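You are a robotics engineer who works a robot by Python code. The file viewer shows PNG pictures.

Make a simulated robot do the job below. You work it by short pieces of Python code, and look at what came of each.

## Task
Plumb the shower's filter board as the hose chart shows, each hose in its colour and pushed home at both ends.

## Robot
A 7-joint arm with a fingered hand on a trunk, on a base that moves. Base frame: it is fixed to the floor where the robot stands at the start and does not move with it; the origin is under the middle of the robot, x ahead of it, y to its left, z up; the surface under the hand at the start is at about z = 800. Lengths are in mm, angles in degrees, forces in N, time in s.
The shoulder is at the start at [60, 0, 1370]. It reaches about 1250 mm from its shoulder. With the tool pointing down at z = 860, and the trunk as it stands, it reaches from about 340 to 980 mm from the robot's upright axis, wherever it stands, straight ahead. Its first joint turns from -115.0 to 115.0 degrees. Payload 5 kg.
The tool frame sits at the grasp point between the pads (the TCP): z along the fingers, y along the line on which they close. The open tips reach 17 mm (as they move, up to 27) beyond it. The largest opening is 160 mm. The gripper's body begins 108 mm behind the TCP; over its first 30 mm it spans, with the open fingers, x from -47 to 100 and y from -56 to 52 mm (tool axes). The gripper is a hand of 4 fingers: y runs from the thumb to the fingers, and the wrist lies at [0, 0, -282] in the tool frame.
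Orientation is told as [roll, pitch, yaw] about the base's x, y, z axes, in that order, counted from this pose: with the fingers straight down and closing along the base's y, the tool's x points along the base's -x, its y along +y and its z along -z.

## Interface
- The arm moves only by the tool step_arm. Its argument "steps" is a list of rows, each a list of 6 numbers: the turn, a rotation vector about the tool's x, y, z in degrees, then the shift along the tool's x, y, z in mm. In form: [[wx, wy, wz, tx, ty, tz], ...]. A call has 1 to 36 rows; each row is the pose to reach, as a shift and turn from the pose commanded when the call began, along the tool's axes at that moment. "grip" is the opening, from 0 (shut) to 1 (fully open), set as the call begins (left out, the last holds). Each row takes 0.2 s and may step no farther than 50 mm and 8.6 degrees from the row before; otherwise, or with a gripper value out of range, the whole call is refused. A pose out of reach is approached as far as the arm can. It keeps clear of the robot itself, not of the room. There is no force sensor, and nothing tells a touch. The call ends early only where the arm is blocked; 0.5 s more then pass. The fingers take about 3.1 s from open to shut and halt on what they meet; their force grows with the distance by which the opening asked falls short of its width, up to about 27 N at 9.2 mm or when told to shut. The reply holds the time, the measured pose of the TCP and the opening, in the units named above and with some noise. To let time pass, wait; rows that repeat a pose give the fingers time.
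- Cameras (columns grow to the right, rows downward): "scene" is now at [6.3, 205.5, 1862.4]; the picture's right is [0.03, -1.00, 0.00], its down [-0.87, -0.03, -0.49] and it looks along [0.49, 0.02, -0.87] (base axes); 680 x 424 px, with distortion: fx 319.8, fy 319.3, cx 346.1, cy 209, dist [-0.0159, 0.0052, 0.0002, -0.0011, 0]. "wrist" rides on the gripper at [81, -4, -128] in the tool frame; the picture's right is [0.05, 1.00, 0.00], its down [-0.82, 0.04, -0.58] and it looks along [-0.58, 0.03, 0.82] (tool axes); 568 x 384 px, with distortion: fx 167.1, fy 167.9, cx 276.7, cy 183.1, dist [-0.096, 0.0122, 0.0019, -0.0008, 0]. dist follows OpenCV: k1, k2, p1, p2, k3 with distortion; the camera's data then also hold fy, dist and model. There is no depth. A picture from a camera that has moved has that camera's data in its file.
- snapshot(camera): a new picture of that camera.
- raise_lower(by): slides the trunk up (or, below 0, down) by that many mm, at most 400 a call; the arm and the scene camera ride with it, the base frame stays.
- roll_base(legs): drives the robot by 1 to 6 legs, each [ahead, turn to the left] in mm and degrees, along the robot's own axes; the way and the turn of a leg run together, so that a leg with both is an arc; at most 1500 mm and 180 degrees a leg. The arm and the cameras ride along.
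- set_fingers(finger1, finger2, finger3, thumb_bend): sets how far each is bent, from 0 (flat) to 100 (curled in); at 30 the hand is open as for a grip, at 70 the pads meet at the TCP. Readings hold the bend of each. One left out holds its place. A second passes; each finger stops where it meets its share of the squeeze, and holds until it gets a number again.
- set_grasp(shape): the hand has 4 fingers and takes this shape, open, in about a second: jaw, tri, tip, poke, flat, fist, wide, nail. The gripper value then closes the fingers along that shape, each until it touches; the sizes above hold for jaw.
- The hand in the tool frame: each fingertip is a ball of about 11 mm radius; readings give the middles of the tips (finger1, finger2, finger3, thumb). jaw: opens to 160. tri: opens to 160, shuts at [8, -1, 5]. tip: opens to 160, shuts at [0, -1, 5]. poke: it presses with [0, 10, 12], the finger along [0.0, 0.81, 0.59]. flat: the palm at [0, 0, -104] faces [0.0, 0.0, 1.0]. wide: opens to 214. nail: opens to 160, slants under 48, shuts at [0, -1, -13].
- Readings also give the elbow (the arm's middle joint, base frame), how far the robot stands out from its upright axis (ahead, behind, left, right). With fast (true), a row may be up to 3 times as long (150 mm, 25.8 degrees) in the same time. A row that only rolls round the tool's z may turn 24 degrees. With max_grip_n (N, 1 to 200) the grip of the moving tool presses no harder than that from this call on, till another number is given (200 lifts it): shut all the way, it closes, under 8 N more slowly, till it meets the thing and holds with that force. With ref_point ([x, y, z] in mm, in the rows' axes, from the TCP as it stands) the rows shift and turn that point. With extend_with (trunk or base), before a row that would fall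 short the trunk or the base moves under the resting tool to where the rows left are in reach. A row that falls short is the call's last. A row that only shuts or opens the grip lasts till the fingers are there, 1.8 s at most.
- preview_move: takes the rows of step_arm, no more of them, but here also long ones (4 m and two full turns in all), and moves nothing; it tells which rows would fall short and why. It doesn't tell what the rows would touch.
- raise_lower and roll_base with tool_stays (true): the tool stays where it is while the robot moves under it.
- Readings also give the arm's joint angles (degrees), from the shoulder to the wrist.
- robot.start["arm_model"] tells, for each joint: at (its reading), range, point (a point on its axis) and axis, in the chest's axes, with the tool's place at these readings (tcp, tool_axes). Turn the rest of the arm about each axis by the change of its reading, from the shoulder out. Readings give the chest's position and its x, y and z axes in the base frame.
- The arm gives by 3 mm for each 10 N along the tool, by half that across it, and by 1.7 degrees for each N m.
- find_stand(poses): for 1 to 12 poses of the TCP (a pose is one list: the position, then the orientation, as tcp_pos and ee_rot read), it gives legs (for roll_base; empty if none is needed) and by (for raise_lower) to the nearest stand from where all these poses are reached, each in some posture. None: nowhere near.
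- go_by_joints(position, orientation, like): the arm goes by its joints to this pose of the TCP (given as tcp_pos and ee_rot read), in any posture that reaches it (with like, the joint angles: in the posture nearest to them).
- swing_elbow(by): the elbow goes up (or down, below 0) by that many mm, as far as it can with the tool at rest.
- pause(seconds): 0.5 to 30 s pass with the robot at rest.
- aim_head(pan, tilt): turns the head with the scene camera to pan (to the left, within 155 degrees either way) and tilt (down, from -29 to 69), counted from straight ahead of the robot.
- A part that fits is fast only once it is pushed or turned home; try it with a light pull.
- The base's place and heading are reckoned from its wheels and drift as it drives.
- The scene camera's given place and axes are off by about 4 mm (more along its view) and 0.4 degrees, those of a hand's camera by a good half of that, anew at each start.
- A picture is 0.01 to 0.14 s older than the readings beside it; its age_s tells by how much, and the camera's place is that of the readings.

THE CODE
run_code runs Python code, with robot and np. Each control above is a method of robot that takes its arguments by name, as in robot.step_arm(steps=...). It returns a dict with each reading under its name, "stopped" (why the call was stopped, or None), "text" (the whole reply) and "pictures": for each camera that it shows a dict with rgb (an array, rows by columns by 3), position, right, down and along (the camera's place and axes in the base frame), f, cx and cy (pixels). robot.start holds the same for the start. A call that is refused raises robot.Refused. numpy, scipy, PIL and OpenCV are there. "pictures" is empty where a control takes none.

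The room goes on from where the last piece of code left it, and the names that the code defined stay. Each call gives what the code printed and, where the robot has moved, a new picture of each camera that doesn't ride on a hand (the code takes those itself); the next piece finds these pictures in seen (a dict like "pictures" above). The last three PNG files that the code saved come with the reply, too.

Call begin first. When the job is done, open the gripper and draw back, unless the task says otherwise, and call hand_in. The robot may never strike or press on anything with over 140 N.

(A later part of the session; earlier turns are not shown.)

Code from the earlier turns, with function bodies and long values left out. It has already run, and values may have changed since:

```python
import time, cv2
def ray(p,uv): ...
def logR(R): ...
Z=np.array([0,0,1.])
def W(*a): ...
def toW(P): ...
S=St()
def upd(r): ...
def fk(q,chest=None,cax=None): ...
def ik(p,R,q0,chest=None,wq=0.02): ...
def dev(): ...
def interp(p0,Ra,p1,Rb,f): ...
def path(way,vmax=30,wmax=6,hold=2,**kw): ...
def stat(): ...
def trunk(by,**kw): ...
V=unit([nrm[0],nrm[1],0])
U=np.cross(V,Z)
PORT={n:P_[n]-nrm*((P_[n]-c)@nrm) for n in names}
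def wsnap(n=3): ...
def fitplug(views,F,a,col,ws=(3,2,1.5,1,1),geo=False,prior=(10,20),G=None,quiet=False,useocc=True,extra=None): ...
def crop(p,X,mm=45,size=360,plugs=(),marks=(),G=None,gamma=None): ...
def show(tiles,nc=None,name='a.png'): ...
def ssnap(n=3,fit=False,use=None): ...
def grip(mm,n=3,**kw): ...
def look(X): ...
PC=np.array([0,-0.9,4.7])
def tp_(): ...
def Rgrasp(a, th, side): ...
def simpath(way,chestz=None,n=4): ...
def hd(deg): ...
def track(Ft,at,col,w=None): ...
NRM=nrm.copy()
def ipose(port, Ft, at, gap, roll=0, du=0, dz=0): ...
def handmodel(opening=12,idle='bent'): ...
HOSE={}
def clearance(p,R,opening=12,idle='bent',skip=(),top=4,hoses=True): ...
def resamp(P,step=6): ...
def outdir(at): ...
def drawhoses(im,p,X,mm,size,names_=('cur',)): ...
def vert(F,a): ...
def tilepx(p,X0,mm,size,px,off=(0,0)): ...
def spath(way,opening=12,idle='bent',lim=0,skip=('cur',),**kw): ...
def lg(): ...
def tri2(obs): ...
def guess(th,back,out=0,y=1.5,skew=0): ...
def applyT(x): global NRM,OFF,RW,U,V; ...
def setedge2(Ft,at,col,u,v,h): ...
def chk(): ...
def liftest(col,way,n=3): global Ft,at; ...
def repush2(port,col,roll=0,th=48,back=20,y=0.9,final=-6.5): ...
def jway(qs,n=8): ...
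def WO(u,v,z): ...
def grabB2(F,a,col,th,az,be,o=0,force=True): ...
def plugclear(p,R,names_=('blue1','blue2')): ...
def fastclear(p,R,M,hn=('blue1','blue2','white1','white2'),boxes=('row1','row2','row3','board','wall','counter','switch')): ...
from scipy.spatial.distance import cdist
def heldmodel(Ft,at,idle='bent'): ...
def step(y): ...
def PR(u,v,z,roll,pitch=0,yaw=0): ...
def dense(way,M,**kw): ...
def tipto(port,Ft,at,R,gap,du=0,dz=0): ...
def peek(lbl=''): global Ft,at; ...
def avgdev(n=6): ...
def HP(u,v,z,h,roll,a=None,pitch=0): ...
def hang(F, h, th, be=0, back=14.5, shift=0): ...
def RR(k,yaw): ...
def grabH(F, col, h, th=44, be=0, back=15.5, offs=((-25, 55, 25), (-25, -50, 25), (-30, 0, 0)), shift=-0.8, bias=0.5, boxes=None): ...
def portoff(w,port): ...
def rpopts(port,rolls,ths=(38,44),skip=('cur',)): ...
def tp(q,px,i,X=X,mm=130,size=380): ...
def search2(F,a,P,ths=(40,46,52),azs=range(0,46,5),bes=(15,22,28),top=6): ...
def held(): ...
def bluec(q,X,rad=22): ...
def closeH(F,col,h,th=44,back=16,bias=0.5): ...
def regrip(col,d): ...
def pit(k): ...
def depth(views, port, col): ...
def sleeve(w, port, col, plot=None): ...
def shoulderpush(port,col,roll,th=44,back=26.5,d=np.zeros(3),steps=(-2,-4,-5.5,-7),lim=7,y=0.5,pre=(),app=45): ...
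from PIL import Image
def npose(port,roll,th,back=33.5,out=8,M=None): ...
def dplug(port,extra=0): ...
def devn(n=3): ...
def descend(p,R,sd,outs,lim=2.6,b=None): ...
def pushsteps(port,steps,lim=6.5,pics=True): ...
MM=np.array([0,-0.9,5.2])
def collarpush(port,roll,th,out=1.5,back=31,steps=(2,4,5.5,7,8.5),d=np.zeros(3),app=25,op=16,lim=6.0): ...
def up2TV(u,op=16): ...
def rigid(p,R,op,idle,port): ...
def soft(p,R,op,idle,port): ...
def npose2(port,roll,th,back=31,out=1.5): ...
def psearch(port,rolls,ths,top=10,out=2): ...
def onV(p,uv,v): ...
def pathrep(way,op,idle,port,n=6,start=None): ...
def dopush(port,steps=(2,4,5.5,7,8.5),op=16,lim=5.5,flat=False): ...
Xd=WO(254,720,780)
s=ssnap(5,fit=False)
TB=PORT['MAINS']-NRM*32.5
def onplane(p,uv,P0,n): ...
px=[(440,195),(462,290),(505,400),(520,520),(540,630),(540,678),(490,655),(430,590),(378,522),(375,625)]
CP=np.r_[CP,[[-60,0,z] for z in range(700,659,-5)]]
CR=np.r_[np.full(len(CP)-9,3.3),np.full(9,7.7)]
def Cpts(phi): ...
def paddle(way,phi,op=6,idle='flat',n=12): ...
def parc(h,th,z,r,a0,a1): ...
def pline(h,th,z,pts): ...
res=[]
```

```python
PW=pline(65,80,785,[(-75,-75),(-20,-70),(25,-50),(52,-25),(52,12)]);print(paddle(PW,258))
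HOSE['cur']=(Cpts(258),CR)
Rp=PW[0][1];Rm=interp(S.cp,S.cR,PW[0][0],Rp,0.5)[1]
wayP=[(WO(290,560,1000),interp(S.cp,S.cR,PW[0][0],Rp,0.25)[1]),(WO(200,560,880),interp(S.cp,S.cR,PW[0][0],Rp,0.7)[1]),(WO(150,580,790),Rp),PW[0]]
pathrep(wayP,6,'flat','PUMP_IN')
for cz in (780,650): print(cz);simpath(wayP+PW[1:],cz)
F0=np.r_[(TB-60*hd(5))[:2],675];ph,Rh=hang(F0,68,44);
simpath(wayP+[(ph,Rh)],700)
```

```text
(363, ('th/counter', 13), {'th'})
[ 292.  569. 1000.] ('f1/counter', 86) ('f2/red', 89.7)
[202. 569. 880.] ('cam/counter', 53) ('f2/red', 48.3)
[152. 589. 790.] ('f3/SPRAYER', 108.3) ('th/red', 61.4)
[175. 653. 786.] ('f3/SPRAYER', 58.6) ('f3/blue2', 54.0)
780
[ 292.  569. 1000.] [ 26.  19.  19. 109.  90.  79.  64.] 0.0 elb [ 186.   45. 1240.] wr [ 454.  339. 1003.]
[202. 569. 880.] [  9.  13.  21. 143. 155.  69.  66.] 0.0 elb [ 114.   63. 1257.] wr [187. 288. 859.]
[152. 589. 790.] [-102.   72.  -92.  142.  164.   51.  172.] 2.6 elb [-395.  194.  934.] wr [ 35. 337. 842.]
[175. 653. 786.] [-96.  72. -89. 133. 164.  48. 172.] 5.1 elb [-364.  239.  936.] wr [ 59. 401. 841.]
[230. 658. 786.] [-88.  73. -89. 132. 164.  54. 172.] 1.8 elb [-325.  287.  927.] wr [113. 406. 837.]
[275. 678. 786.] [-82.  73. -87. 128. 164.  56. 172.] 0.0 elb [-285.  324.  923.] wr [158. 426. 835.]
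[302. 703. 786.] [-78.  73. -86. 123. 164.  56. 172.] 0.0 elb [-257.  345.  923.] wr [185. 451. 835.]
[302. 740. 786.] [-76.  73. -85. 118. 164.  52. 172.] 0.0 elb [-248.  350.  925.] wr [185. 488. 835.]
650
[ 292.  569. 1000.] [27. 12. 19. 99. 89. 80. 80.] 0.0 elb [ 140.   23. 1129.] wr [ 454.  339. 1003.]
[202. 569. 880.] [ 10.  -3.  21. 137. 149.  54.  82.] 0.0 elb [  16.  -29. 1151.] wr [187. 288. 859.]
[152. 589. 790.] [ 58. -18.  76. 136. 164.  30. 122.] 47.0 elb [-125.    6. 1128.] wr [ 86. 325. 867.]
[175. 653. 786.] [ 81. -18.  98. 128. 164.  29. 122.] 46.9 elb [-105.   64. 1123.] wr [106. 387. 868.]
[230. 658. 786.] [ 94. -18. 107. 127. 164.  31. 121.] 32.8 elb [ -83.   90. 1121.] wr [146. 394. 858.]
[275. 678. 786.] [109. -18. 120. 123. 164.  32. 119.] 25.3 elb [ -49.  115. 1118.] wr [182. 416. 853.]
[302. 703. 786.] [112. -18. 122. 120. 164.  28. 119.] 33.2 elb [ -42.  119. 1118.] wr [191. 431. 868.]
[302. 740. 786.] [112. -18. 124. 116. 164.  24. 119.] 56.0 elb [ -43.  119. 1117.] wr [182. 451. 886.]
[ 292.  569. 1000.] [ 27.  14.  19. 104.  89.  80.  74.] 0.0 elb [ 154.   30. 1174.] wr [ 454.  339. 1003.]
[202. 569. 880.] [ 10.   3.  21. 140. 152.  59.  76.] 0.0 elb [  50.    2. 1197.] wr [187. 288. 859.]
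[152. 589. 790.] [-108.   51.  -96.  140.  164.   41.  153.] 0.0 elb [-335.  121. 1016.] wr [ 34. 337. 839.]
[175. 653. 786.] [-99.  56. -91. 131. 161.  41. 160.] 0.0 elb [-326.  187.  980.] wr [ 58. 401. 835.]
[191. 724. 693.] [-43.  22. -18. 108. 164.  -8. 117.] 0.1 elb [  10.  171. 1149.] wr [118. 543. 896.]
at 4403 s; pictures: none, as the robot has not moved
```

```python
for cz in (780,680,580,500):
    ch=np.array(S.r['chest position'],float);ch[2]=cz;print(cz)
    for nm,(p_,R_),q0 in (('start',wayP[2],[-20,20,5,120,0,-50,-90]),('pw0',PW[0],[-20,20,5,120,0,-50,-90]),('pwE',PW[-1],[-10,20,5,110,0,-50,-90]),('grab',(ph,Rh),[-20,20,5,100,0,10,-90])):
        q,e,el,wr=ik(p_,R_,np.array(q0,float),ch);print('  ',nm,q.round(),round(e,1),el.round(),wr.round())
print(robot.start['text'][:1500])
```

```text
780
   start [ -30.   16.    5.  142.   26.  -60. -101.] 0.0 [  34.  123. 1249.] [ 34. 337. 839.]
   pw0 [ -28.   21.    5.  134.   24.  -57. -102.] 0.0 [  48.  163. 1231.] [ 58. 401. 835.]
   pwE [-17.  29.   5. 118.  11. -48. -98.] 0.0 [ 113.  208. 1196.] [185. 488. 835.]
   grab [-45.  28. -21. 111.  11.  -1. -87.] 0.1 [  -2.  217. 1202.] [118. 542. 896.]
680
   start [ -30.    3.    6.  139.   31.  -46. -109.] 0.0 [  20.   20. 1176.] [ 34. 337. 839.]
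   pw0 [ -28.   10.    5.  131.   29.  -44. -109.] 0.0 [  33.   77. 1164.] [ 58. 401. 835.]
   pwE [ -17.   20.    5.  115.   14.  -36. -101.] 0.0 [  89.  148. 1133.] [185. 488. 835.]
   grab [-32.  20.  -5. 107. -34.  12. -47.] 0.0 [  39.  155. 1136.] [118. 543. 896.]
580
   start [ -28.   -5.    7.  132.   41.  -33. -122.] 0.0 [   8.  -56. 1081.] [ 34. 337. 839.]
   pw0 [ -27.    2.    6.  125.   38.  -32. -120.] 0.0 [  21.    9. 1077.] [ 58. 401. 835.]
   pwE [ -17.   14.    4.  110.   19.  -25. -107.] 0.0 [  69.   98. 1055.] [185. 488. 835.]
   grab [-27.  15.   2. 100. -23.  23. -60.] 0.0 [  46.  113. 1052.] [118. 543. 896.]
500
   start [ -26.  -10.    8.  126.   56.  -25. -138.] 0.0 [ -2. -95. 999.] [ 34. 337. 839.]
   pw0 [ -26.   -2.    6.  119.   52.  -24. -135.] 0.0 [  14.  -29. 1001.] [ 58. 401. 835.]
   pwE [ -18.   10.    3.  104.   29.  -16. -117.] 0.0 [ 56.  70. 984.] [185. 488. 835.]
   grab [-25.  12.   4.  93. -18.  32. -66.] 0.0 [ 44.  93. 979.] [118. 543. 896.]
clock: 0.0
tcp_pos: [537.5, -51.9, 1426.8]
ee_rot: [0.0, 0.0, 0.0]
opening: 160.1
shape: jaw
bend: [30.0, 30.0, 30.0, 30.0]
fingertips: [[29.9, 90.1, 6.8], [-0.3, 90.0, 7.2], [-30.2, 90.2, 6.8], [0.4, -91.5, 3.8]]
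joint angles: [18.3, 0.3, 12.3, 115.3, -0.1, 64.4, -96.0]
elbow: [104.3, -5.5, 1868.1]
trunk travel left (down, up): [-725.0, 265.0]
robot x, y, heading: [1.7, 1.5, -0.2]
stands out: [590.0, 310.0, 350.0, 350.0]
chest position: [1.4, 0.8, 1370.4]
chest axes: [[1.0, 0.0, 0.0], [0.0, 1.0, -0.0001], [0.0, 0.0001, 1.0]]
head pan, tilt: [1.9, 60.8]
at 4403 s; pictures: none, as the robot has not moved
```

```python
PW=pline(65,80,785,[(-65,-85),(-20,-72),(25,-50),(52,-25),(52,12)]);print(paddle(PW,258))
pS=WO(185,585,800);qS,e,el,wr=ik(pS,Rp,np.array([-25,20,5,130,20,-55,-100.]));print(qS.round(),e,el.round(),wr.round())
qs=[[8,18,10,92,35,70,20],[-8,14,5,112,10,45,-70],[-18,14,5,128,10,-15,-98],qS]
JW=jway(qs,n=7)
for p_,R_ in JW[::2]+[JW[-1]]:
    print(toW(p_).round(),toW(R_[:,2]).round(2),clearance(p_,R_,30,'both',top=2))
```

```text
(363, ('palm/cur', -10), {'th'})
[-26.  18.   5. 141.  20. -60. -99.] 0.001234188857706265 [  52.  137. 1263.] [ 69. 342. 849.]
[ 318.  610. 1056.] [-0.72  0.58 -0.38] [('th/white2', 93), ('th/red', 108)]
[299. 599. 994.] [-0.63  0.52 -0.58] [('th/red', 71), ('f3/counter', 94)]
[291. 577. 941.] [-0.5   0.44 -0.74] [('th/red', 68), ('f3/counter', 72)]
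[286. 560. 903.] [-0.4   0.38 -0.83] [('f3/counter', 56), ('f1/counter', 89)]
[277. 553. 872.] [-0.34  0.33 -0.88] [('f3/counter', 43), ('cam/red', 77)]
[268. 545. 844.] [-0.28  0.3  -0.91] [('f3/counter', 41), ('f1/cur', 51)]
[261. 535. 818.] [-0.22  0.26 -0.94] [('f1/cur', 29), ('f3/counter', 59)]
[253. 526. 795.] [-0.15  0.24 -0.96] [('f3/cur', 24), ('f1/cur', 37)]
[246. 516. 774.] [-0.09  0.22 -0.97] [('f3/cur', 20), ('f1/cur', 71)]
[241. 530. 756.] [-0.01  0.29 -0.96] [('f3/cur', 27), ('th/counter', 66)]
[237. 565. 746.] [ 0.08  0.44 -0.9 ] [('f3/cur', 36), ('f2/cur', 47)]
[230. 595. 748.] [ 0.16  0.58 -0.8 ] [('f2/cur', 28), ('th/cur', 47)]
[219. 616. 759.] [ 0.22  0.7  -0.68] [('th/cur', 18), ('f2/cur', 25)]
[206. 626. 770.] [ 0.27  0.8  -0.54] [('th/cur', 4), ('f2/cur', 35)]
[197. 622. 777.] [ 0.33  0.86 -0.4 ] [('th/cur', 12), ('f2/cur', 44)]
[190. 606. 791.] [ 0.39  0.89 -0.25] [('th/cur', 33), ('f2/cur', 55)]
[187. 594. 800.] [ 0.42  0.89 -0.17] [('th/cur', 49), ('f3/blue2', 56)]
at 4403 s; pictures: none, as the robot has not moved
```

```python
qs=[[8,15,10,95,35,70,20],[-8,10,5,116,10,45,-70],[-18,11,5,135,10,-15,-98],qS]
JW=jway(qs,n=7)
cl=[clearance(p_,R_,30,'both',top=1)[0] for p_,R_ in JW];print(min(cl,key=lambda x:x[1]))
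print([ (toW(fk(np.array(q,float),np.array(S.r['chest position'],float),np.array(S.r['chest axes']).T)[2][5])).round().tolist() for q in qs])
grip(6,2)
k=[i for i in range(len(JW))]
n1=len(jway(qs[:2],n=7))
path(JW[:n1],vmax=30,wmax=7,hold=2);stat()
path(JW[n1:],vmax=30,wmax=6,hold=3);stat();print(tp_())
w=wsnap(4);s=ssnap(3)
im=crop(w,Xd,170,700,gamma=0.75);drawhoses(im,w,Xd,170,700);im2=crop(s,Xd,170,700,gamma=0.75);drawhoses(im2,s,Xd,170,700);show([im,im2])
```

```text
('th/cur', 39)
[[394.0, 434.0, 1157.0], [242.0, 423.0, 1049.0], [129.0, 363.0, 925.0], [69.0, 342.0, 849.0]]
t 4412.7 cmdW [226.88 481.08 774.06] dev [-0.97 -0.81 -0.26] [-0.12  0.22 -0.01] q [ 14.  11.  29. 116.   3.  45. -64.] elbW [ 107.   45. 1283.] chest 800.7 open 4.5
t 4419.1 cmdW [186.7  593.86 800.  ] dev [-0.16 -0.21  1.  ] [-0.06 -0.13  0.12] q [-26.  18.   4. 141.  20. -60. -99.] elbW [  50.  135. 1264.] chest 799.6 open 4.5
[30.1, 124.9, -14.4] [0.2, 11.7, 5.9] [-30.1, 125.0, -14.9] [0.3, -16.3, 3.9] open 4.5 bend [1.0, 69.0, 1.0, 69.0]
at 4419 s; pictures: scene, a.png
```

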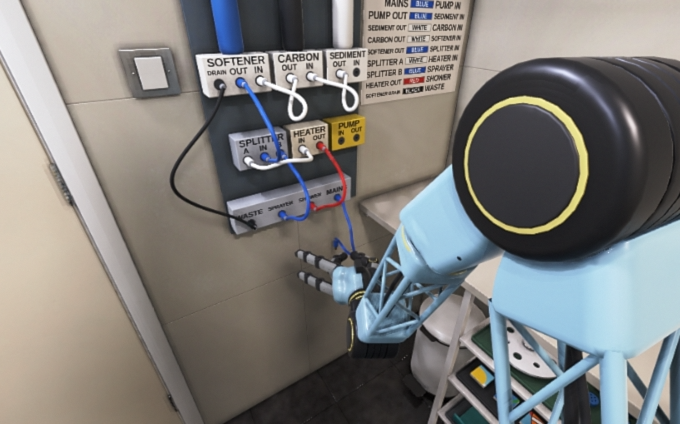

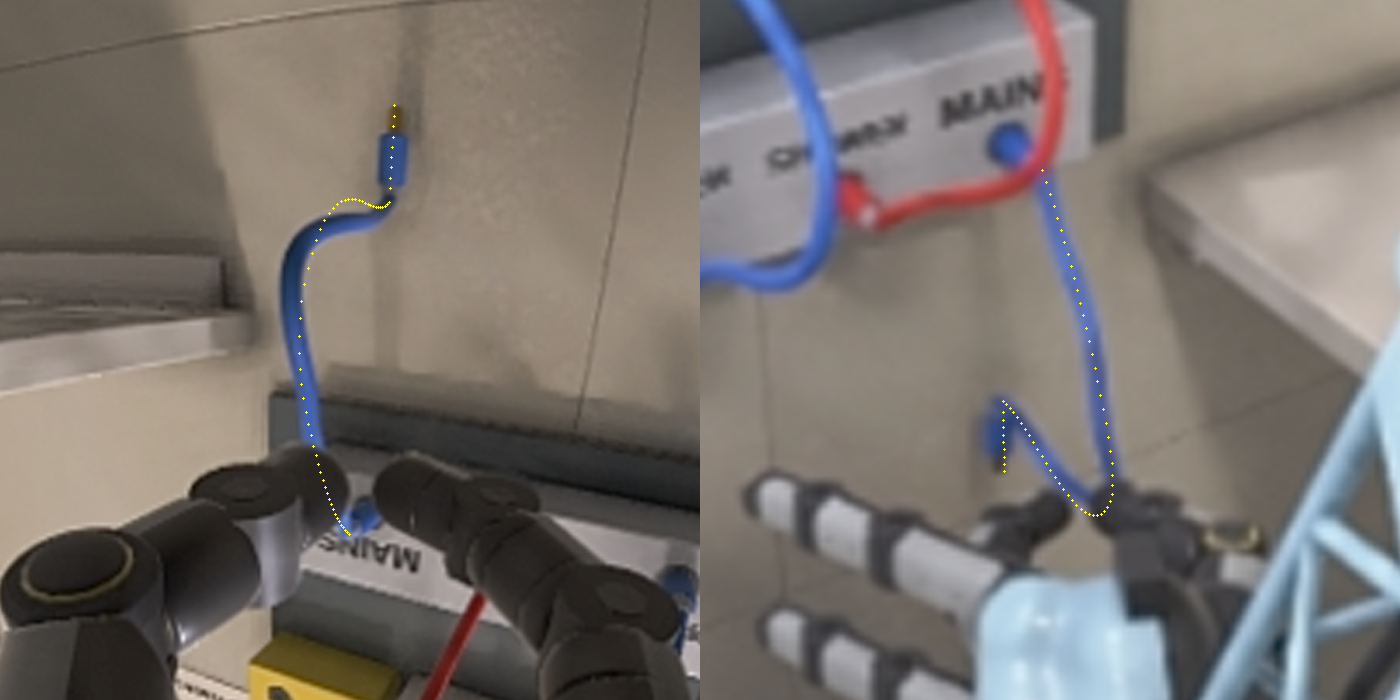

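```python
T=[]
for k,(p_,R_) in enumerate(PW):
    spath([(p_,R_)],6,'flat',vmax=6 if k==0 else 3.5,lim=6,hold=1)
    w=wsnap(1);T.append(cv2.resize(w['rgb'],(568,384)));print(toW(dev()[0]).round(1))
upd(robot.pause(seconds=2));w=wsnap(3);T.append(w['rgb']);s=ssnap(3)
show(T,3,'a.png');Image.fromarray(crop(s,Xd,170,700,gamma=0.75)).save('b.png')
```

```text
[ 0.1  0.2 -0.6]
[-0.5 -0.5  1.2]
[-0.1  0.1 -0.1]
[-0.4 -1.7 -0.9]
[-1.  -0.9  1.1]
at 4437 s; pictures: scene, a.png, b.png
```

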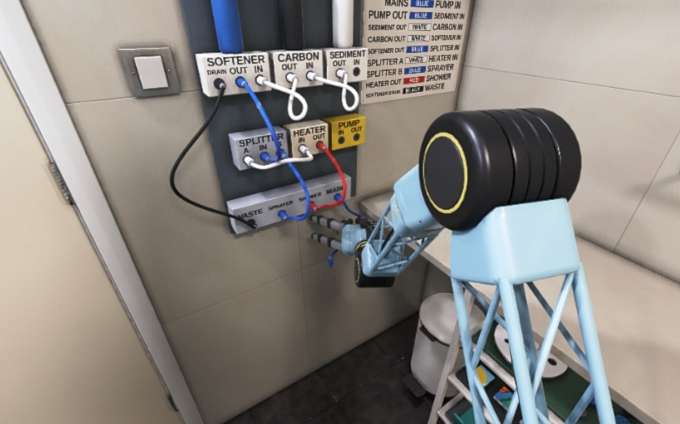

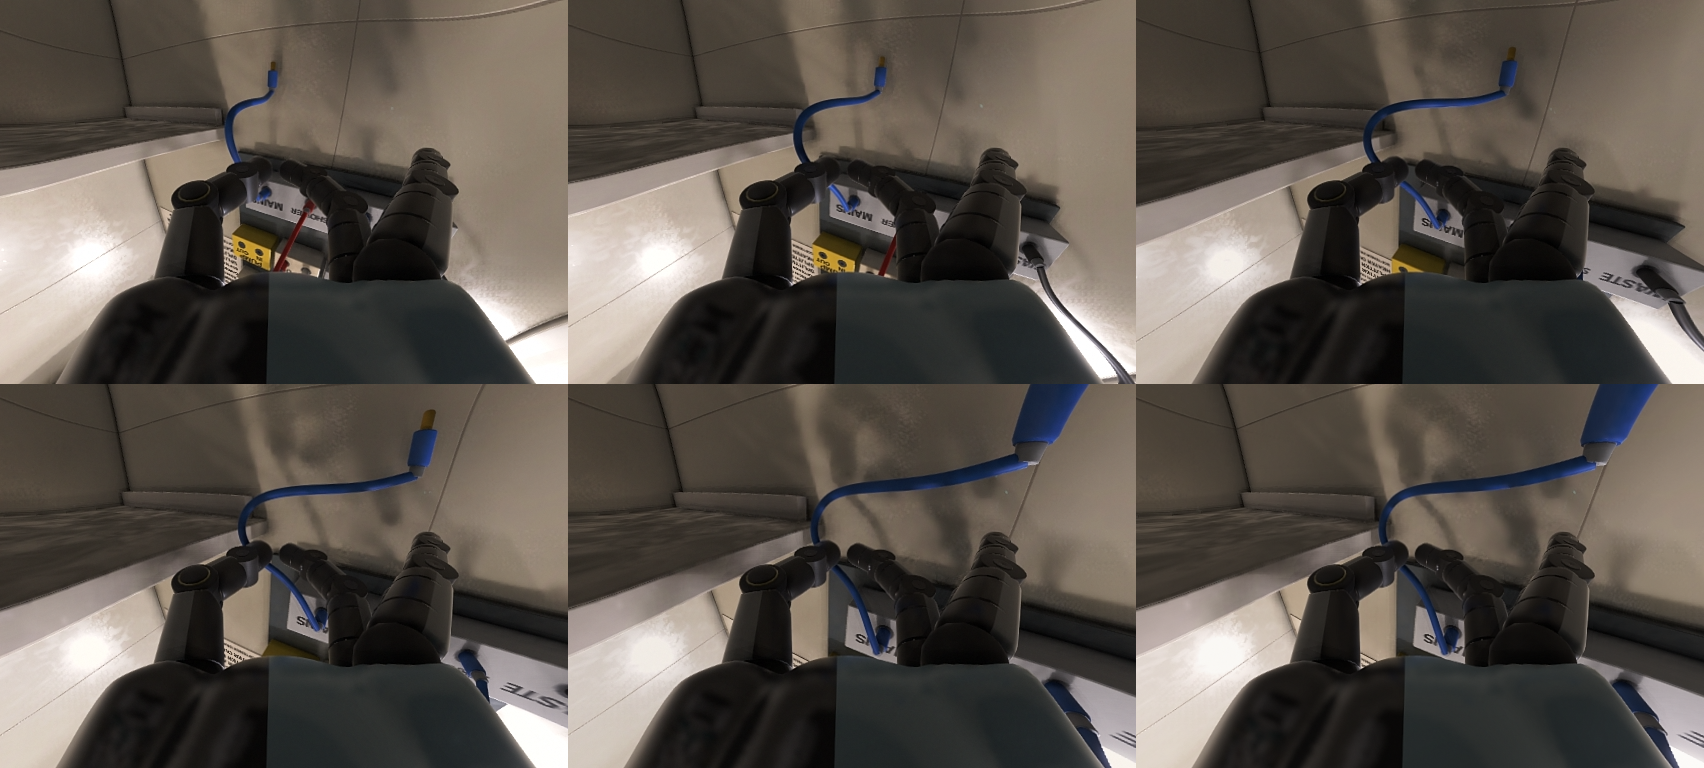

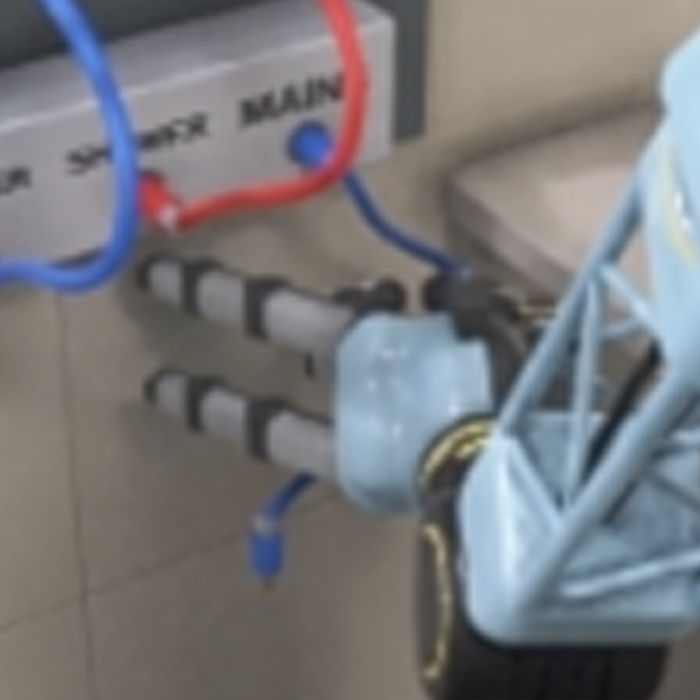

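```python
spath([(S.cp-V*25-U*4,Rp)],6,'flat',vmax=3,lim=6,hold=0)
spath([(S.cp-V*85-U*40,Rp)],6,'flat',vmax=8,lim=6,hold=2)
wa=wsnap(3);upd(robot.pause(seconds=5));wb=wsnap(3);s=ssnap(3)
show([wa['rgb'],wb['rgb']],2,'a.png');Image.fromarray(crop(s,Xd,170,700,gamma=0.75)).save('b.png')
```

```text
at 4449 s; pictures: scene, a.png, b.png
```

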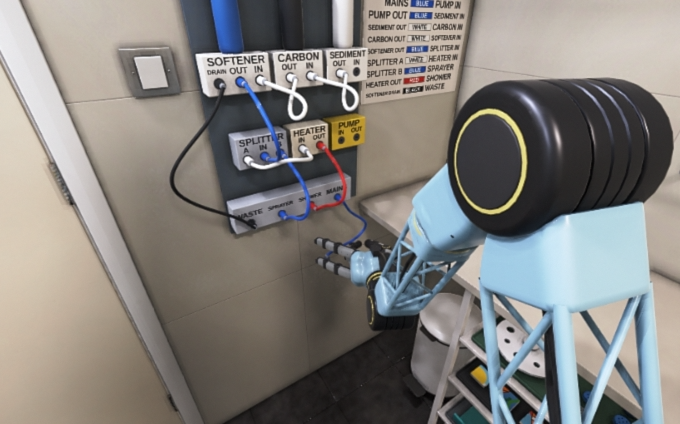

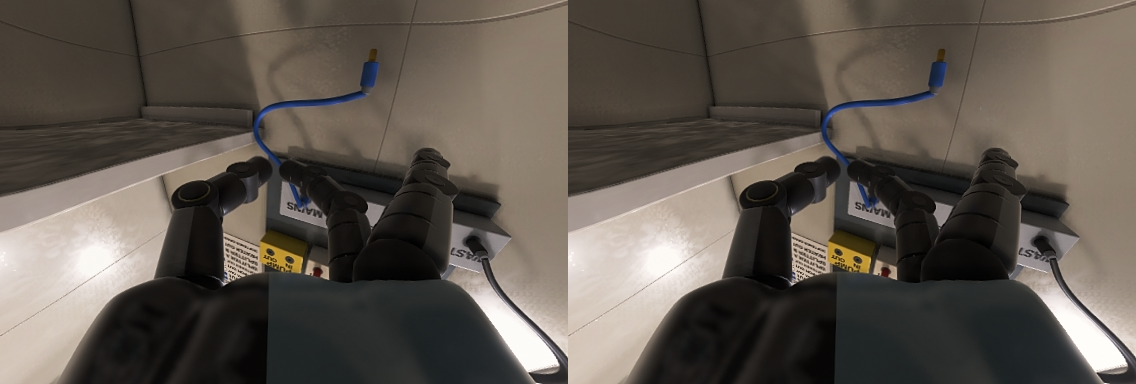

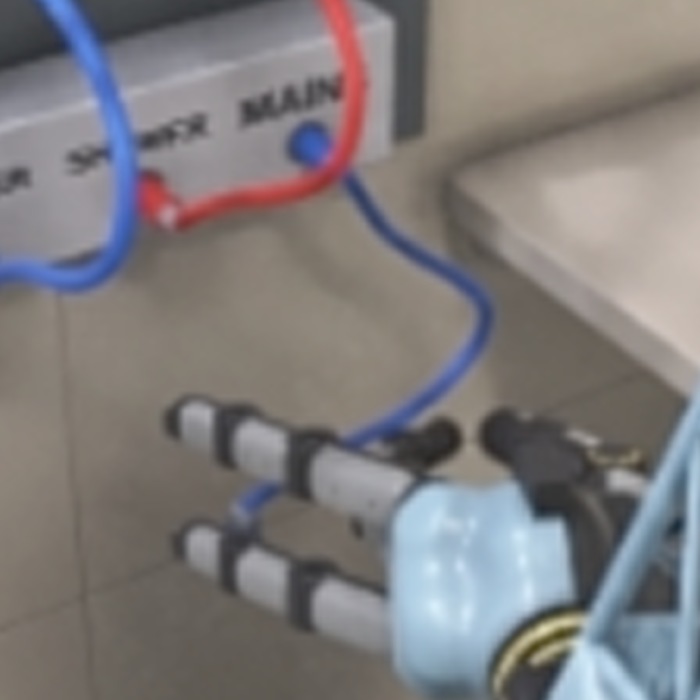

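```python
B=tri2([(wb,(365.5,94)),(s,tilepx(s,Xd,170,700,(243,515)))]);print('ball',toW(B).round(1),toW(B-TB).round(1))
F0=B-31*Z;phi=np.degrees(np.arctan2(-(B-TB)@V,-(B-TB)@U));print('phi',phi)
HOSE['cur']=(Cpts(phi),CR)
trunk(-148,tool_stays=True);stat()
for h in (55,62,70):
    p_,R_=hang(F0,h,44,0,16,-0.8);q,e,el,wr=ik(p_,R_,np.array([-27,15,2,100,-23,23,-60.]))
    print(h,clearance(p_,R_,30,'both',top=5),q.round(),round(e,1))
```

```text
ball [193.1 726.5 707.3] [ -60.    -5.5 -172.3]
phi 5.196708533899482
t 4451.5 cmdW [258.12 629.72 785.9 ] dev [-0.2  -0.61  1.5 ] [ 0.04 -0.15  0.22] q [ -20.    7.    2.  130.   14.  -38. -100.] elbW [  45.   49. 1140.] chest 652.9 open 4.5
55 [('wrist/blue2', -6), ('f3/wall', 5), ('th/cur', 5), ('f2/cur', 6), ('f1/wall', 40)] [-33.  20.  -1. 103. -49.  26. -22.] 0.0
62 [('th/cur', 5), ('f2/cur', 6), ('wrist/blue2', 7), ('f3/wall', 17), ('wrist/red', 38)] [-31.  19.  -1. 104. -43.  20. -34.] 0.0
70 [('th/cur', 5), ('f2/cur', 6), ('wrist/blue2', 26), ('f3/wall', 30), ('wrist/red', 31)] [-27.  18.   1. 105. -28.  15. -57.] 0.0
at 4451 s; pictures: scene
```

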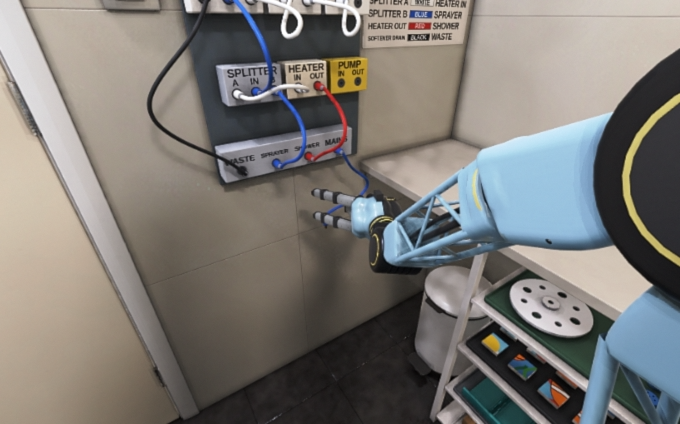

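```python
hB=70;pG,RG=hang(F0,hB,44,0,16,-0.8);pS=pG-hd(hB)*45+Z*5
qS,e,el,wr=ik(pS,RG,np.array([-27,15,2,105,-23,15,-60.]));print(qS.round(),e)
qs=[[-24,6,2,124,0,-20,-90],[-26,9,2,116,-15,2,-72],qS]
JW=jway(qs,n=4)
for p_,R_ in JW: print(toW(p_).round(),toW(R_[:,2]).round(2),clearance(p_,R_,30,'flat',top=2))
```

```text
[-28.  13.   1. 111. -31.  14. -52.] 0.008236605694315365
[234. 643. 788.] [ 0.35  0.91 -0.21] [('f3/blue2', 63), ('f3/red', 66)]
[211. 655. 787.] [ 0.29  0.92 -0.25] [('f3/blue2', 53), ('f3/red', 71)]
[190. 664. 786.] [ 0.24  0.92 -0.3 ] [('f3/blue2', 50), ('f3/row3', 71)]
[170. 670. 786.] [ 0.2   0.92 -0.34] [('f3/blue2', 49), ('palm/blue2', 69)]
[162. 676. 776.] [ 0.17  0.9  -0.4 ] [('f3/blue2', 52), ('palm/blue2', 65)]
[155. 679. 766.] [ 0.16  0.88 -0.45] [('f3/blue2', 56), ('th/cur', 59)]
[151. 682. 757.] [ 0.14  0.85 -0.5 ] [('th/cur', 51), ('f3/blue2', 59)]
[149. 682. 749.] [ 0.14  0.82 -0.55] [('th/cur', 46), ('palm/blue2', 57)]
[149. 682. 741.] [ 0.15  0.79 -0.6 ] [('th/cur', 42), ('palm/blue2', 54)]
[153. 683. 730.] [ 0.16  0.75 -0.64] [('th/cur', 35), ('palm/blue2', 57)]
[159. 682. 719.] [ 0.18  0.72 -0.67] [('th/cur', 30), ('f2/cur', 49)]
[167. 682. 709.] [ 0.21  0.69 -0.7 ] [('th/cur', 29), ('f2/cur', 40)]
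[176. 681. 701.] [ 0.24  0.65 -0.72] [('th/cur', 31), ('f2/cur', 32)]
at 4451 s; pictures: none, as the robot has not moved
```

```python
grip(30,2)
path(JW,vmax=15,wmax=4,hold=3);stat()
vs=[wsnap(4)]
for x,y,z in ((-45,-45,0),(-35,20,-25)):
    spath([(pG+hd(hB)*x+hd(hB+90)*y+Z*z,RG)],30,'flat',vmax=10,wmax=5,hold=4,lim=4);vs.append(wsnap(4));print(S.q.round())
F1,a1=fitplug(vs,F0,-Z,'blue',extra=vert,ws=(4,3,2,1.5,1,1));print(toW(F1),toW(a1))
show([crop(q,F1-14*a1,40,350,[(F1,a1)],gamma=0.55) for q in vs])
```

```text
t 4457.6 cmdW [176.48 681.2  700.68] dev [1.07 0.27 1.02] [ 0.14  0.1  -0.05] q [-29.  13.  -0. 112. -30.  14. -53.] elbW [  41.   96. 1126.] chest 652.2 open 28.9
[-20.  13.   5. 113. -25.  12. -62.]
[-26.  16.   4. 111. -47.  13. -35.]
plug F [193.31 726.96 675.65] a [0.003, 0.005, -1.0] [(64, 0.19), (18, 0.53), (54, 0.17)] sd [0.38 0.43 0.16 0.55 0.56]
[193.31 726.96 675.65] [ 0.  0. -1.]
at 4463 s; pictures: scene, a.png
```

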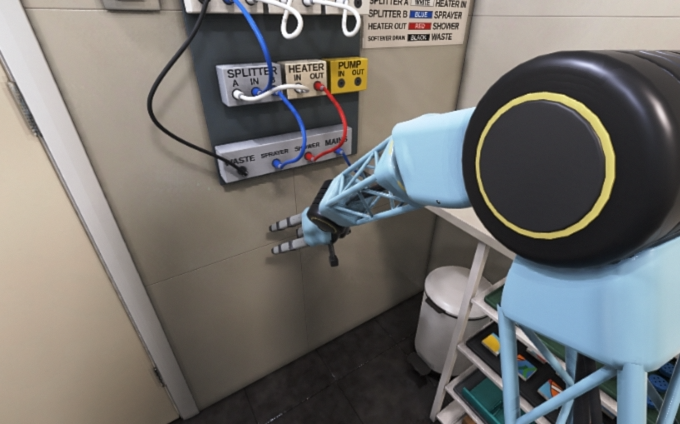

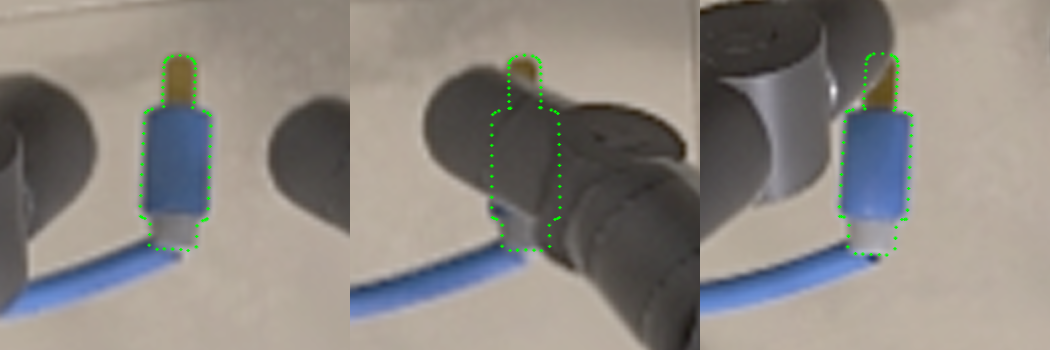

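```python
vs=[vs[0],vs[2]]
for x,y,z in ((-55,0,10),(-50,-55,38),(-45,38,30)):
    spath([(pG+hd(hB)*x+hd(hB+90)*y+Z*z,RG)],30,'flat',vmax=10,wmax=5,hold=4,lim=4);print(S.q.round())
    if y: vs.append(wsnap(4))
F1,a1=fitplug(vs,F1,-Z,'blue',extra=vert,ws=(3,2,1.5,1,1));print(toW(F1),toW(a1))
show([crop(q,F1-14*a1,40,300,[(F1,a1)],gamma=0.55) for q in vs])
```

```text
[-19.  12.  11. 113. -39.  15. -45.]
[ -6.  10.  19. 111. -25.  16. -63.]
[-21.  13.  12. 109. -40.  20. -42.]
plug F [194.93 729.87 674.94] a [-0.001, -0.001, -1.0] [(63, 0.6), (54, 0.15), (53, 0.2), (43, 0.2)] sd [0.17 0.2  0.11 0.44 0.46]
[194.93 729.87 674.94] [-0. -0. -1.]
at 4471 s; pictures: scene, a.png
```

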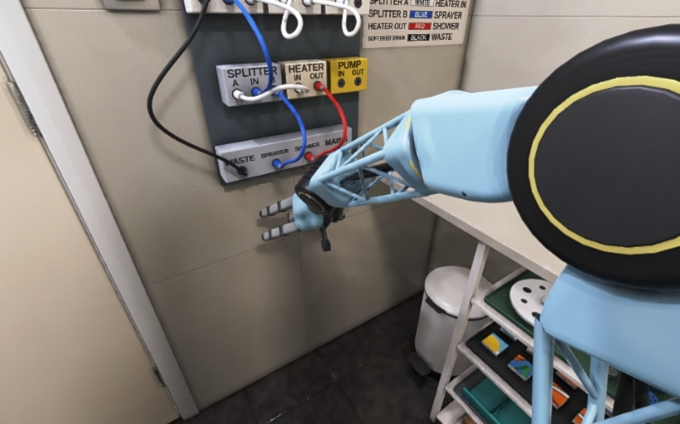

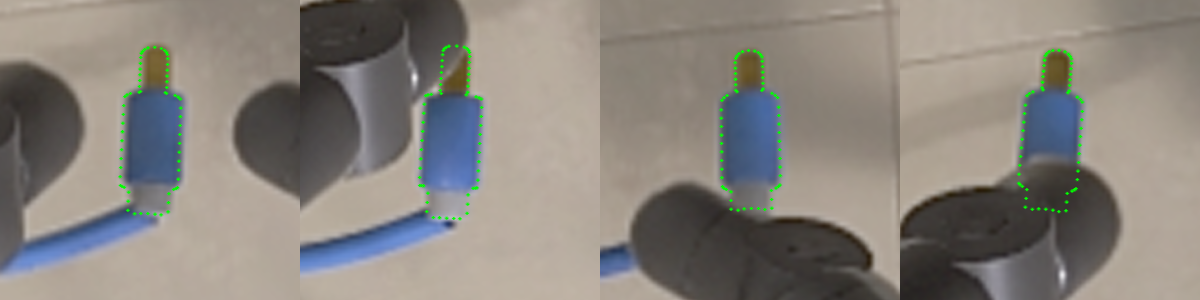

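```python
spath([(pG+hd(hB)*-30,RG)],30,'flat',vmax=8,hold=4,lim=4);vs=vs[1:]+[wsnap(4)]
F1,a1=fitplug(vs,F1,-Z,'blue',extra=vert,ws=(2,1.5,1,1))
Ft,at=closeH(F1,'blue',hB,44,15.5,0.5);stat()
```

```text
plug F [195.   729.87 674.93] a [0.001, 0.002, -1.0] [(54, 0.18), (53, 0.17), (43, 0.18), (63, 0.18)] sd [0.16 0.19 0.1  0.43 0.43]
[('f3/wall', 26), ('f1/wall', 67), ('f2/wall', 70)]
moved [ 0.04  0.54 -0.32] dev [-1.03 -0.65  0.89]
waist [14.7, 14.3, 14.1, 13.8, 14.2, 13.9] 11.2 10.1
t 4489.0 F [12.2 -0.6 13.8] th 43.2 skew -2.8 tip [275.  141.1] rear [275.6 187. ] gap 10.1
back 14.975939461658555 out -2.6877993548562302
t 4489.0 cmdW [193.96 727.31 693.81] dev [-1.03 -0.65  0.89] [ 0.02  0.07 -0.12] q [-17.  19.  12. 105. -40.  16. -46.] elbW [  75.  136. 1111.] chest 653.1 open 11.2
at 4489 s; pictures: scene, a.png
```

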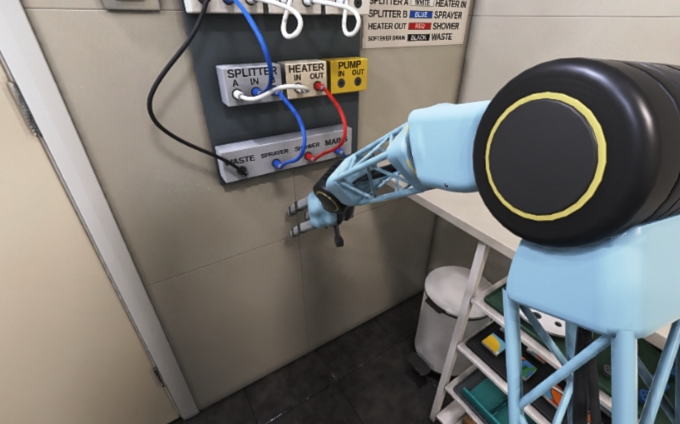

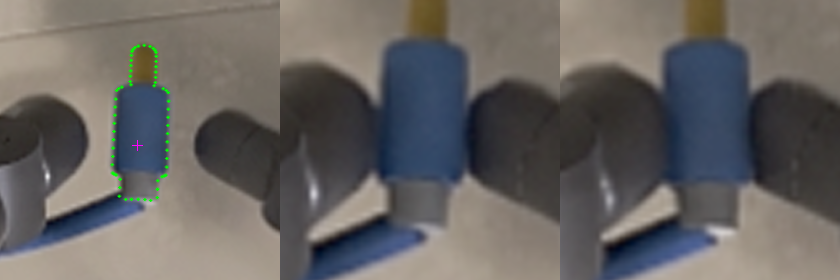

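```python
w=regrip('blue',-hd(hB)*2.2)
Ft,at,t=track(Ft,at,'blue',w);print('back',(Ft-PC)@at,'out',(Ft-PC)@outdir(at))
```

```text
waist [14.3, 13.9, 12.7, 12.4, 11.5, 11.3] 13.4 11.1
t 4502.7 F [ 9.4 -0.1 17.1] th 42.8 skew -2.0 tip [275.6 142.7] rear [275.5 187.4] gap 11.1
back 15.414591601365172 out 1.534611959002622
at 4503 s; pictures: scene, a.png
```

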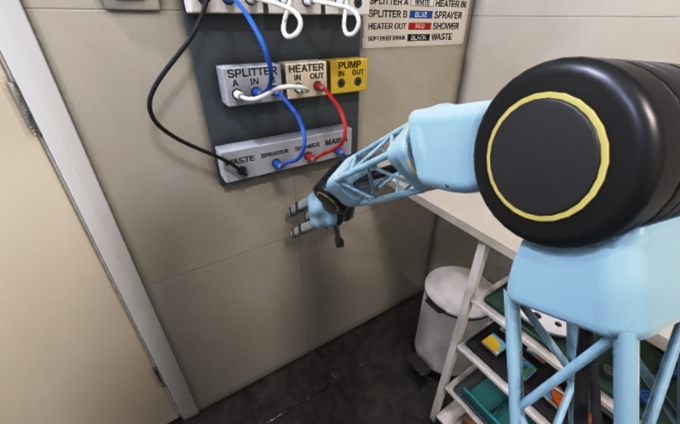

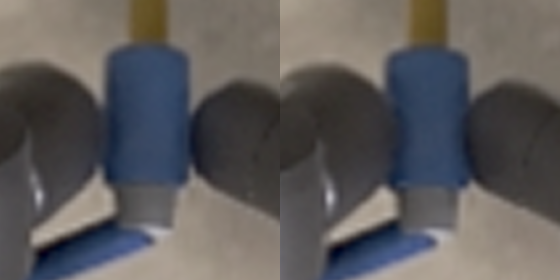

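```python
w=regrip('blue',hd(hB)*0.9)
Ft,at,t=track(Ft,at,'blue',w);print('back',(Ft-PC)@at,'out',(Ft-PC)@outdir(at))
```

```text
waist [14.8, 13.2, 13.4, 13.4, 12.2, 12.2] 12.3 10.8
t 4516.9 F [10.7 -0.7 16.5] th 42.7 skew -3.2 tip [274.8 141.7] rear [275.7 186.6] gap 10.8
back 15.84555178420699 out 0.15062807314587734
at 4517 s; pictures: scene, a.png
```

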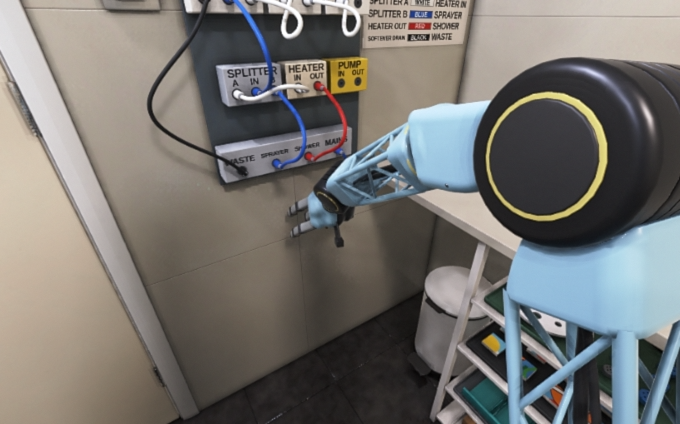

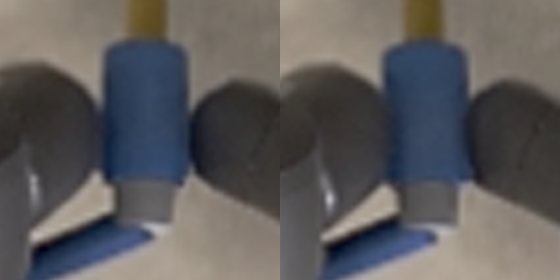

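```python
Bt=Ft-31*at
def BP(u,v,z,h,roll,pitch):
    _,R=HP(0,0,0,h,roll,at,pitch);return W(u,v,z)-R@Bt,R
print(np.linalg.norm(logR(BP(0,0,0,250,90,-90)[1]@S.cR.T)),toW(S.cp+S.cR@Bt))
W1=[BP(215,670,712,250,90,-87),BP(240,615,742,250,90,-72),BP(265,572,795,245,90,-55),BP(280,555,850,230,90,-42)]
W2=[BP(290,555,885,200,88,-30),BP(292,560,925,165,78,-12),BP(292,578,975,130,55,0),BP(285,615,1020,105,35,0),BP(278,660,1045,92,25,0)]
for p_,R_ in W1+W2: print('chord',np.linalg.norm(p_+R_@Bt-TB).round(),end=' ')
print();HOSE.pop('cur',None)
pathrep(W1+W2,12,'bent','PUMP_IN')
simpath(W1+W2,653);simpath(W1+W2,900)
for roll in (0,10,25): print(roll,clearance(*ipose('PUMP_IN',Ft,at,-5,roll),12,'bent',top=3),clearance(*ipose('PUMP_IN',Ft,at,0,roll),27,'flat',top=3))
```

```text
3.4772313362202034 [193.62 729.32 705.5 ]
chord 183.0 chord 181.0 chord 181.0 chord 181.0 chord 181.0 chord 182.0 chord 185.0 chord 185.0 chord 182.0 
[214. 666. 701.] ('f3/wall', 37) ('wrist/red', 31.0)
[238. 609. 732.] ('th/counter', 60) ('wrist/red', 41.2)
[261. 563. 787.] ('th/counter', 43) ('palm/red', 36.0)
[273. 546. 845.] ('th/counter', 47) ('f1/red', 42.4)
[279. 551. 882.] ('f3/MAINS', 73.5) ('f1/red', 30.6)
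[280. 563. 926.] ('f1/MAINS', 68.6) ('f1/red', 48.5)
[286. 588. 978.] ('f1/MAINS', 79.1) ('th/red', 70.5)
[ 284.  627. 1022.] ('f3/counter', 98) ('th/red', 62.4)
[ 280.  672. 1047.] ('th/HEA_OUT', 73.9) ('th/white2', 55.1)
[214. 666. 701.] [ -9.  14.  16. 110. -15.  18. -71.] 0.0 elb [  80.   90. 1129.] wr [163. 493. 917.]
[238. 609. 732.] [ -4.  12.  17. 102.  -3.  42. -85.] 0.0 elb [  84.   73. 1133.] wr [209. 494. 988.]
[261. 563. 787.] [ -2.  15.  17.  88.  -3.  69. -82.] 0.0 elb [ 103.   91. 1125.] wr [ 256.  524. 1066.]
[273. 546. 845.] [ -2.  21.  16.  73.  -2.  91. -69.] 0.0 elb [ 131.  128. 1105.] wr [ 299.  559. 1125.]
[279. 551. 882.] [ -0.  27.  15.  61.   6. 105. -39.] 0.0 elb [ 165.  160. 1080.] wr [ 359.  575. 1151.]
[280. 563. 926.] [  5.  30.  15.  54.  27. 110.   1.] 0.0 elb [ 204.  164. 1062.] wr [ 445.  549. 1154.]
[286. 588. 978.] [ 11.  28.  14.  59.  48. 102.  40.] 0.0 elb [ 214.  132. 1073.] wr [ 495.  494. 1141.]
[ 284.  627. 1022.] [13. 24. 14. 66. 59. 90. 66.] 0.0 elb [ 194.  107. 1092.] wr [ 483.  466. 1141.]
[ 280.  672. 1047.] [11. 22. 14. 69. 66. 78. 77.] 0.0 elb [ 179.  102. 1100.] wr [ 456.  471. 1138.]
[214. 666. 701.] [-25.  32.  -3. 118.  -4. -11. -79.] 0.0 elb [  83.  243. 1298.] wr [163. 493. 917.]
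[238. 609. 732.] [-14.  27.   6. 115.  -2.  13. -87.] 0.0 elb [ 119.  190. 1325.] wr [209. 494. 988.]
[261. 563. 787.] [-11.  25.   6. 106.  -1.  41. -85.] 0.0 elb [ 124.  171. 1335.] wr [ 256.  524. 1066.]
[273. 546. 845.] [ -9.  26.   5.  95.   2.  63. -73.] 0.0 elb [ 135.  177. 1329.] wr [ 299.  559. 1125.]
[279. 551. 882.] [ -6.  29.   4.  86.  10.  77. -48.] 0.0 elb [ 160.  189. 1313.] wr [ 359.  575. 1151.]
[280. 563. 926.] [ -0.  32.   4.  82.  29.  86. -18.] 0.0 elb [ 197.  186. 1300.] wr [ 445.  549. 1154.]
[286. 588. 978.] [ 5. 31.  3. 85. 50. 87. 15.] 0.0 elb [ 216.  163. 1304.] wr [ 495.  494. 1141.]
[ 284.  627. 1022.] [ 6. 28.  3. 90. 65. 80. 38.] 0.0 elb [ 203.  144. 1320.] wr [ 483.  466. 1141.]
[ 280.  672. 1047.] [ 4. 27.  3. 93. 76. 72. 47.] 0.0 elb [ 190.  143. 1327.] wr [ 456.  471. 1138.]
0 [('th/row2', -3), ('f2/row2', -1), ('f1/row3', 10)] [('th/row2', 2), ('f2/row2', 5), ('f1/row3', 5)]
10 [('th/row2', -3), ('f2/row2', -1), ('f1/row3', 16)] [('th/row2', 2), ('f2/row2', 5), ('f1/row3', 17)]
25 [('th/row2', -3), ('f2/row2', -1), ('f1/row2', 23)] [('th/row2', 1), ('f2/row2', 5), ('f1/row2', 38)]
at 4517 s; pictures: none, as the robot has not moved
```

```python
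T=[]
def carry(way,vmax=7,wmax=3):
    global Ft,at
    T=[]
    try:
        for p_,R_ in way:
            spath([(p_,R_)],vmax=vmax,wmax=wmax,hold=1);chk();w=wsnap(2);Ft,at,t=track(Ft,at,'blue',w);T.append(cv2.resize(w['rgb'][40:330,130:420],(320,320)))
    finally:
        s=ssnap(2);show(T,4,'a.png');Image.fromarray(crop(s,WO(254,650,880),260,700,gamma=0.8)).save('b.png');stat()
carry(W1)
```

```text
t 4519.6 F [10.7 -0.8 16.5] th 42.3 skew -3.2 tip [274.7 141.7] rear [275.7 186.6] gap 10.8
t 4522.4 F [11.2 -0.8 15.2] th 43.5 skew -3.2 tip [274.8 141.5] rear [275.6 187. ] gap 10.8
t 4525.6 F [ 9.9 -0.7 18.1] th 44.0 skew -3.6 tip [274.6 141.7] rear [275.8 186.4] gap 10.8
t 4528.2 F [ 8.1 -0.6 20.4] th 49.0 skew -3.6 tip [274.7 142. ] rear [275.7 186.8] gap 10.8
t 4528.2 cmdW [273.26 546.43 844.68] dev [ 0.21 -0.94  0.42] [-0.01 -0.08 -0.09] q [  6.  22.  29.  73.  -6.  92. -65.] elbW [ 156.  119. 1103.] chest 653.0 open 12.0
at 4528 s; pictures: scene, a.png, b.png
```

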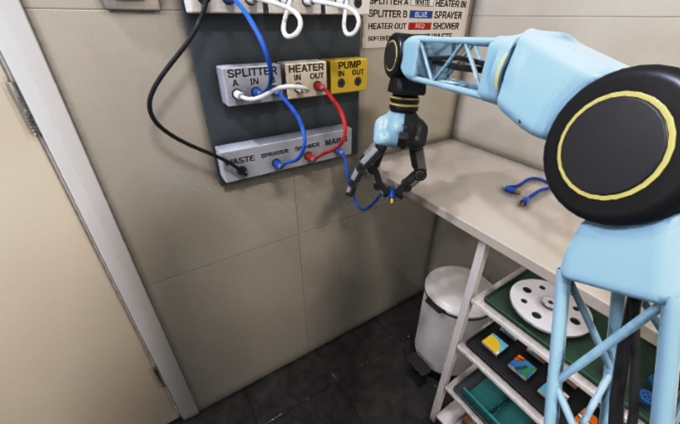

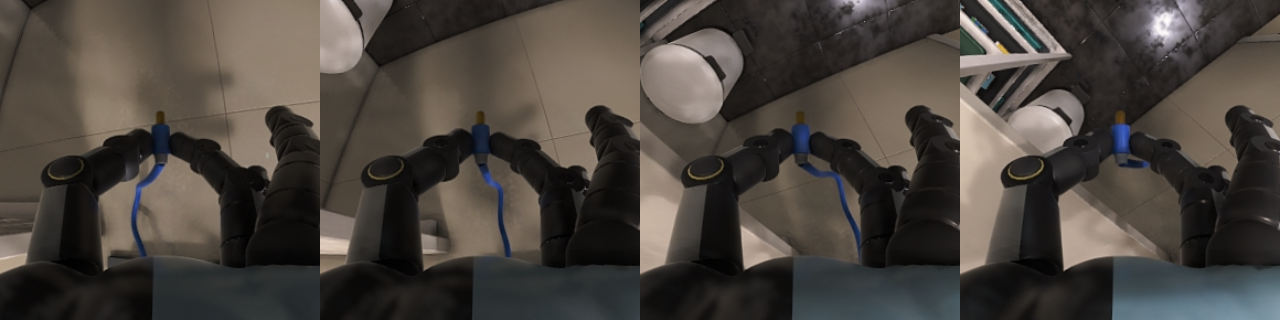

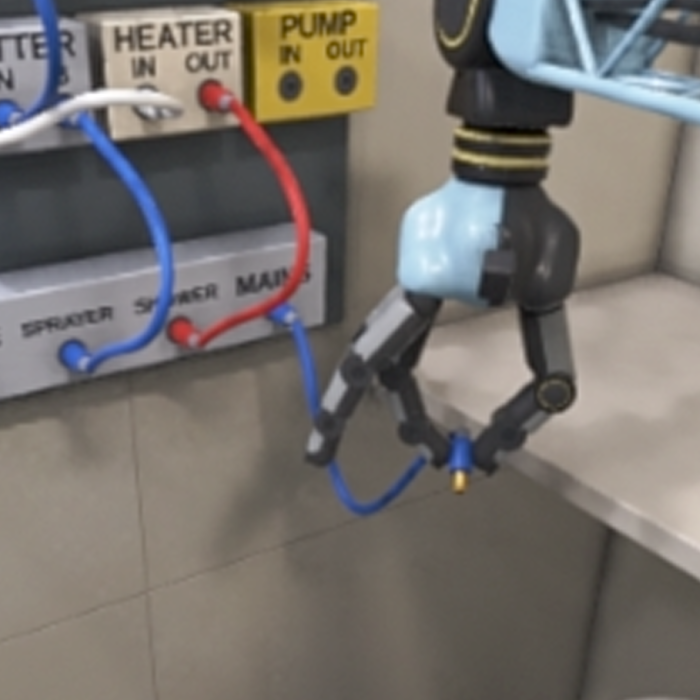

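```python
Ft0,at0=np.array([10.7,-0.7,16.5]),guess(43,15,skew=-3.2)[1]
Ft,at=Ft0.copy(),at0.copy()
trunk(260,tool_stays=True);chk();stat()
look(WO(260,680,950))
try: carry(W2)
finally: Ft,at=Ft0.copy(),at0.copy()
```

```text
t 4532.6 cmdW [273.26 546.43 844.68] dev [ 0.25 -1.35  0.32] [-0.01 -0.08  0.01] q [  7.  29.  27.  96. -10.  62. -63.] elbW [ 195.  156. 1329.] chest 910.6 open 12.0
t 4536.7 F [ 9.  -1.  19.1] th 45.4 skew -3.9 tip [274.3 142. ] rear [275.7 186.6] gap 10.8
t 4540.5 F [10.9 -0.7 15.5] th 41.5 skew -2.9 tip [274.8 141.9] rear [275.5 186.9] gap 10.8
t 4544.4 F [11.5 -1.1 13.9] th 40.0 skew -3.8 tip [274.3 142.1] rear [275.8 187.2] gap 10.8
t 4547.4 F [11.7 -0.7 13.8] th 40.7 skew -3.0 tip [274.8 141.9] rear [275.6 187.2] gap 10.8
t 4549.7 F [11.9 -0.8 13.3] th 40.1 skew -3.2 tip [274.7 142. ] rear [275.8 187.3] gap 10.8
t 4549.7 cmdW [ 280.47  671.75 1046.73] dev [-0.8   0.51 -0.53] [0.26 0.02 0.18] q [14. 28. 17. 93. 72. 67. 47.] elbW [ 221.  122. 1333.] chest 910.6 open 12.0
at 4550 s; pictures: scene, a.png, b.png
```

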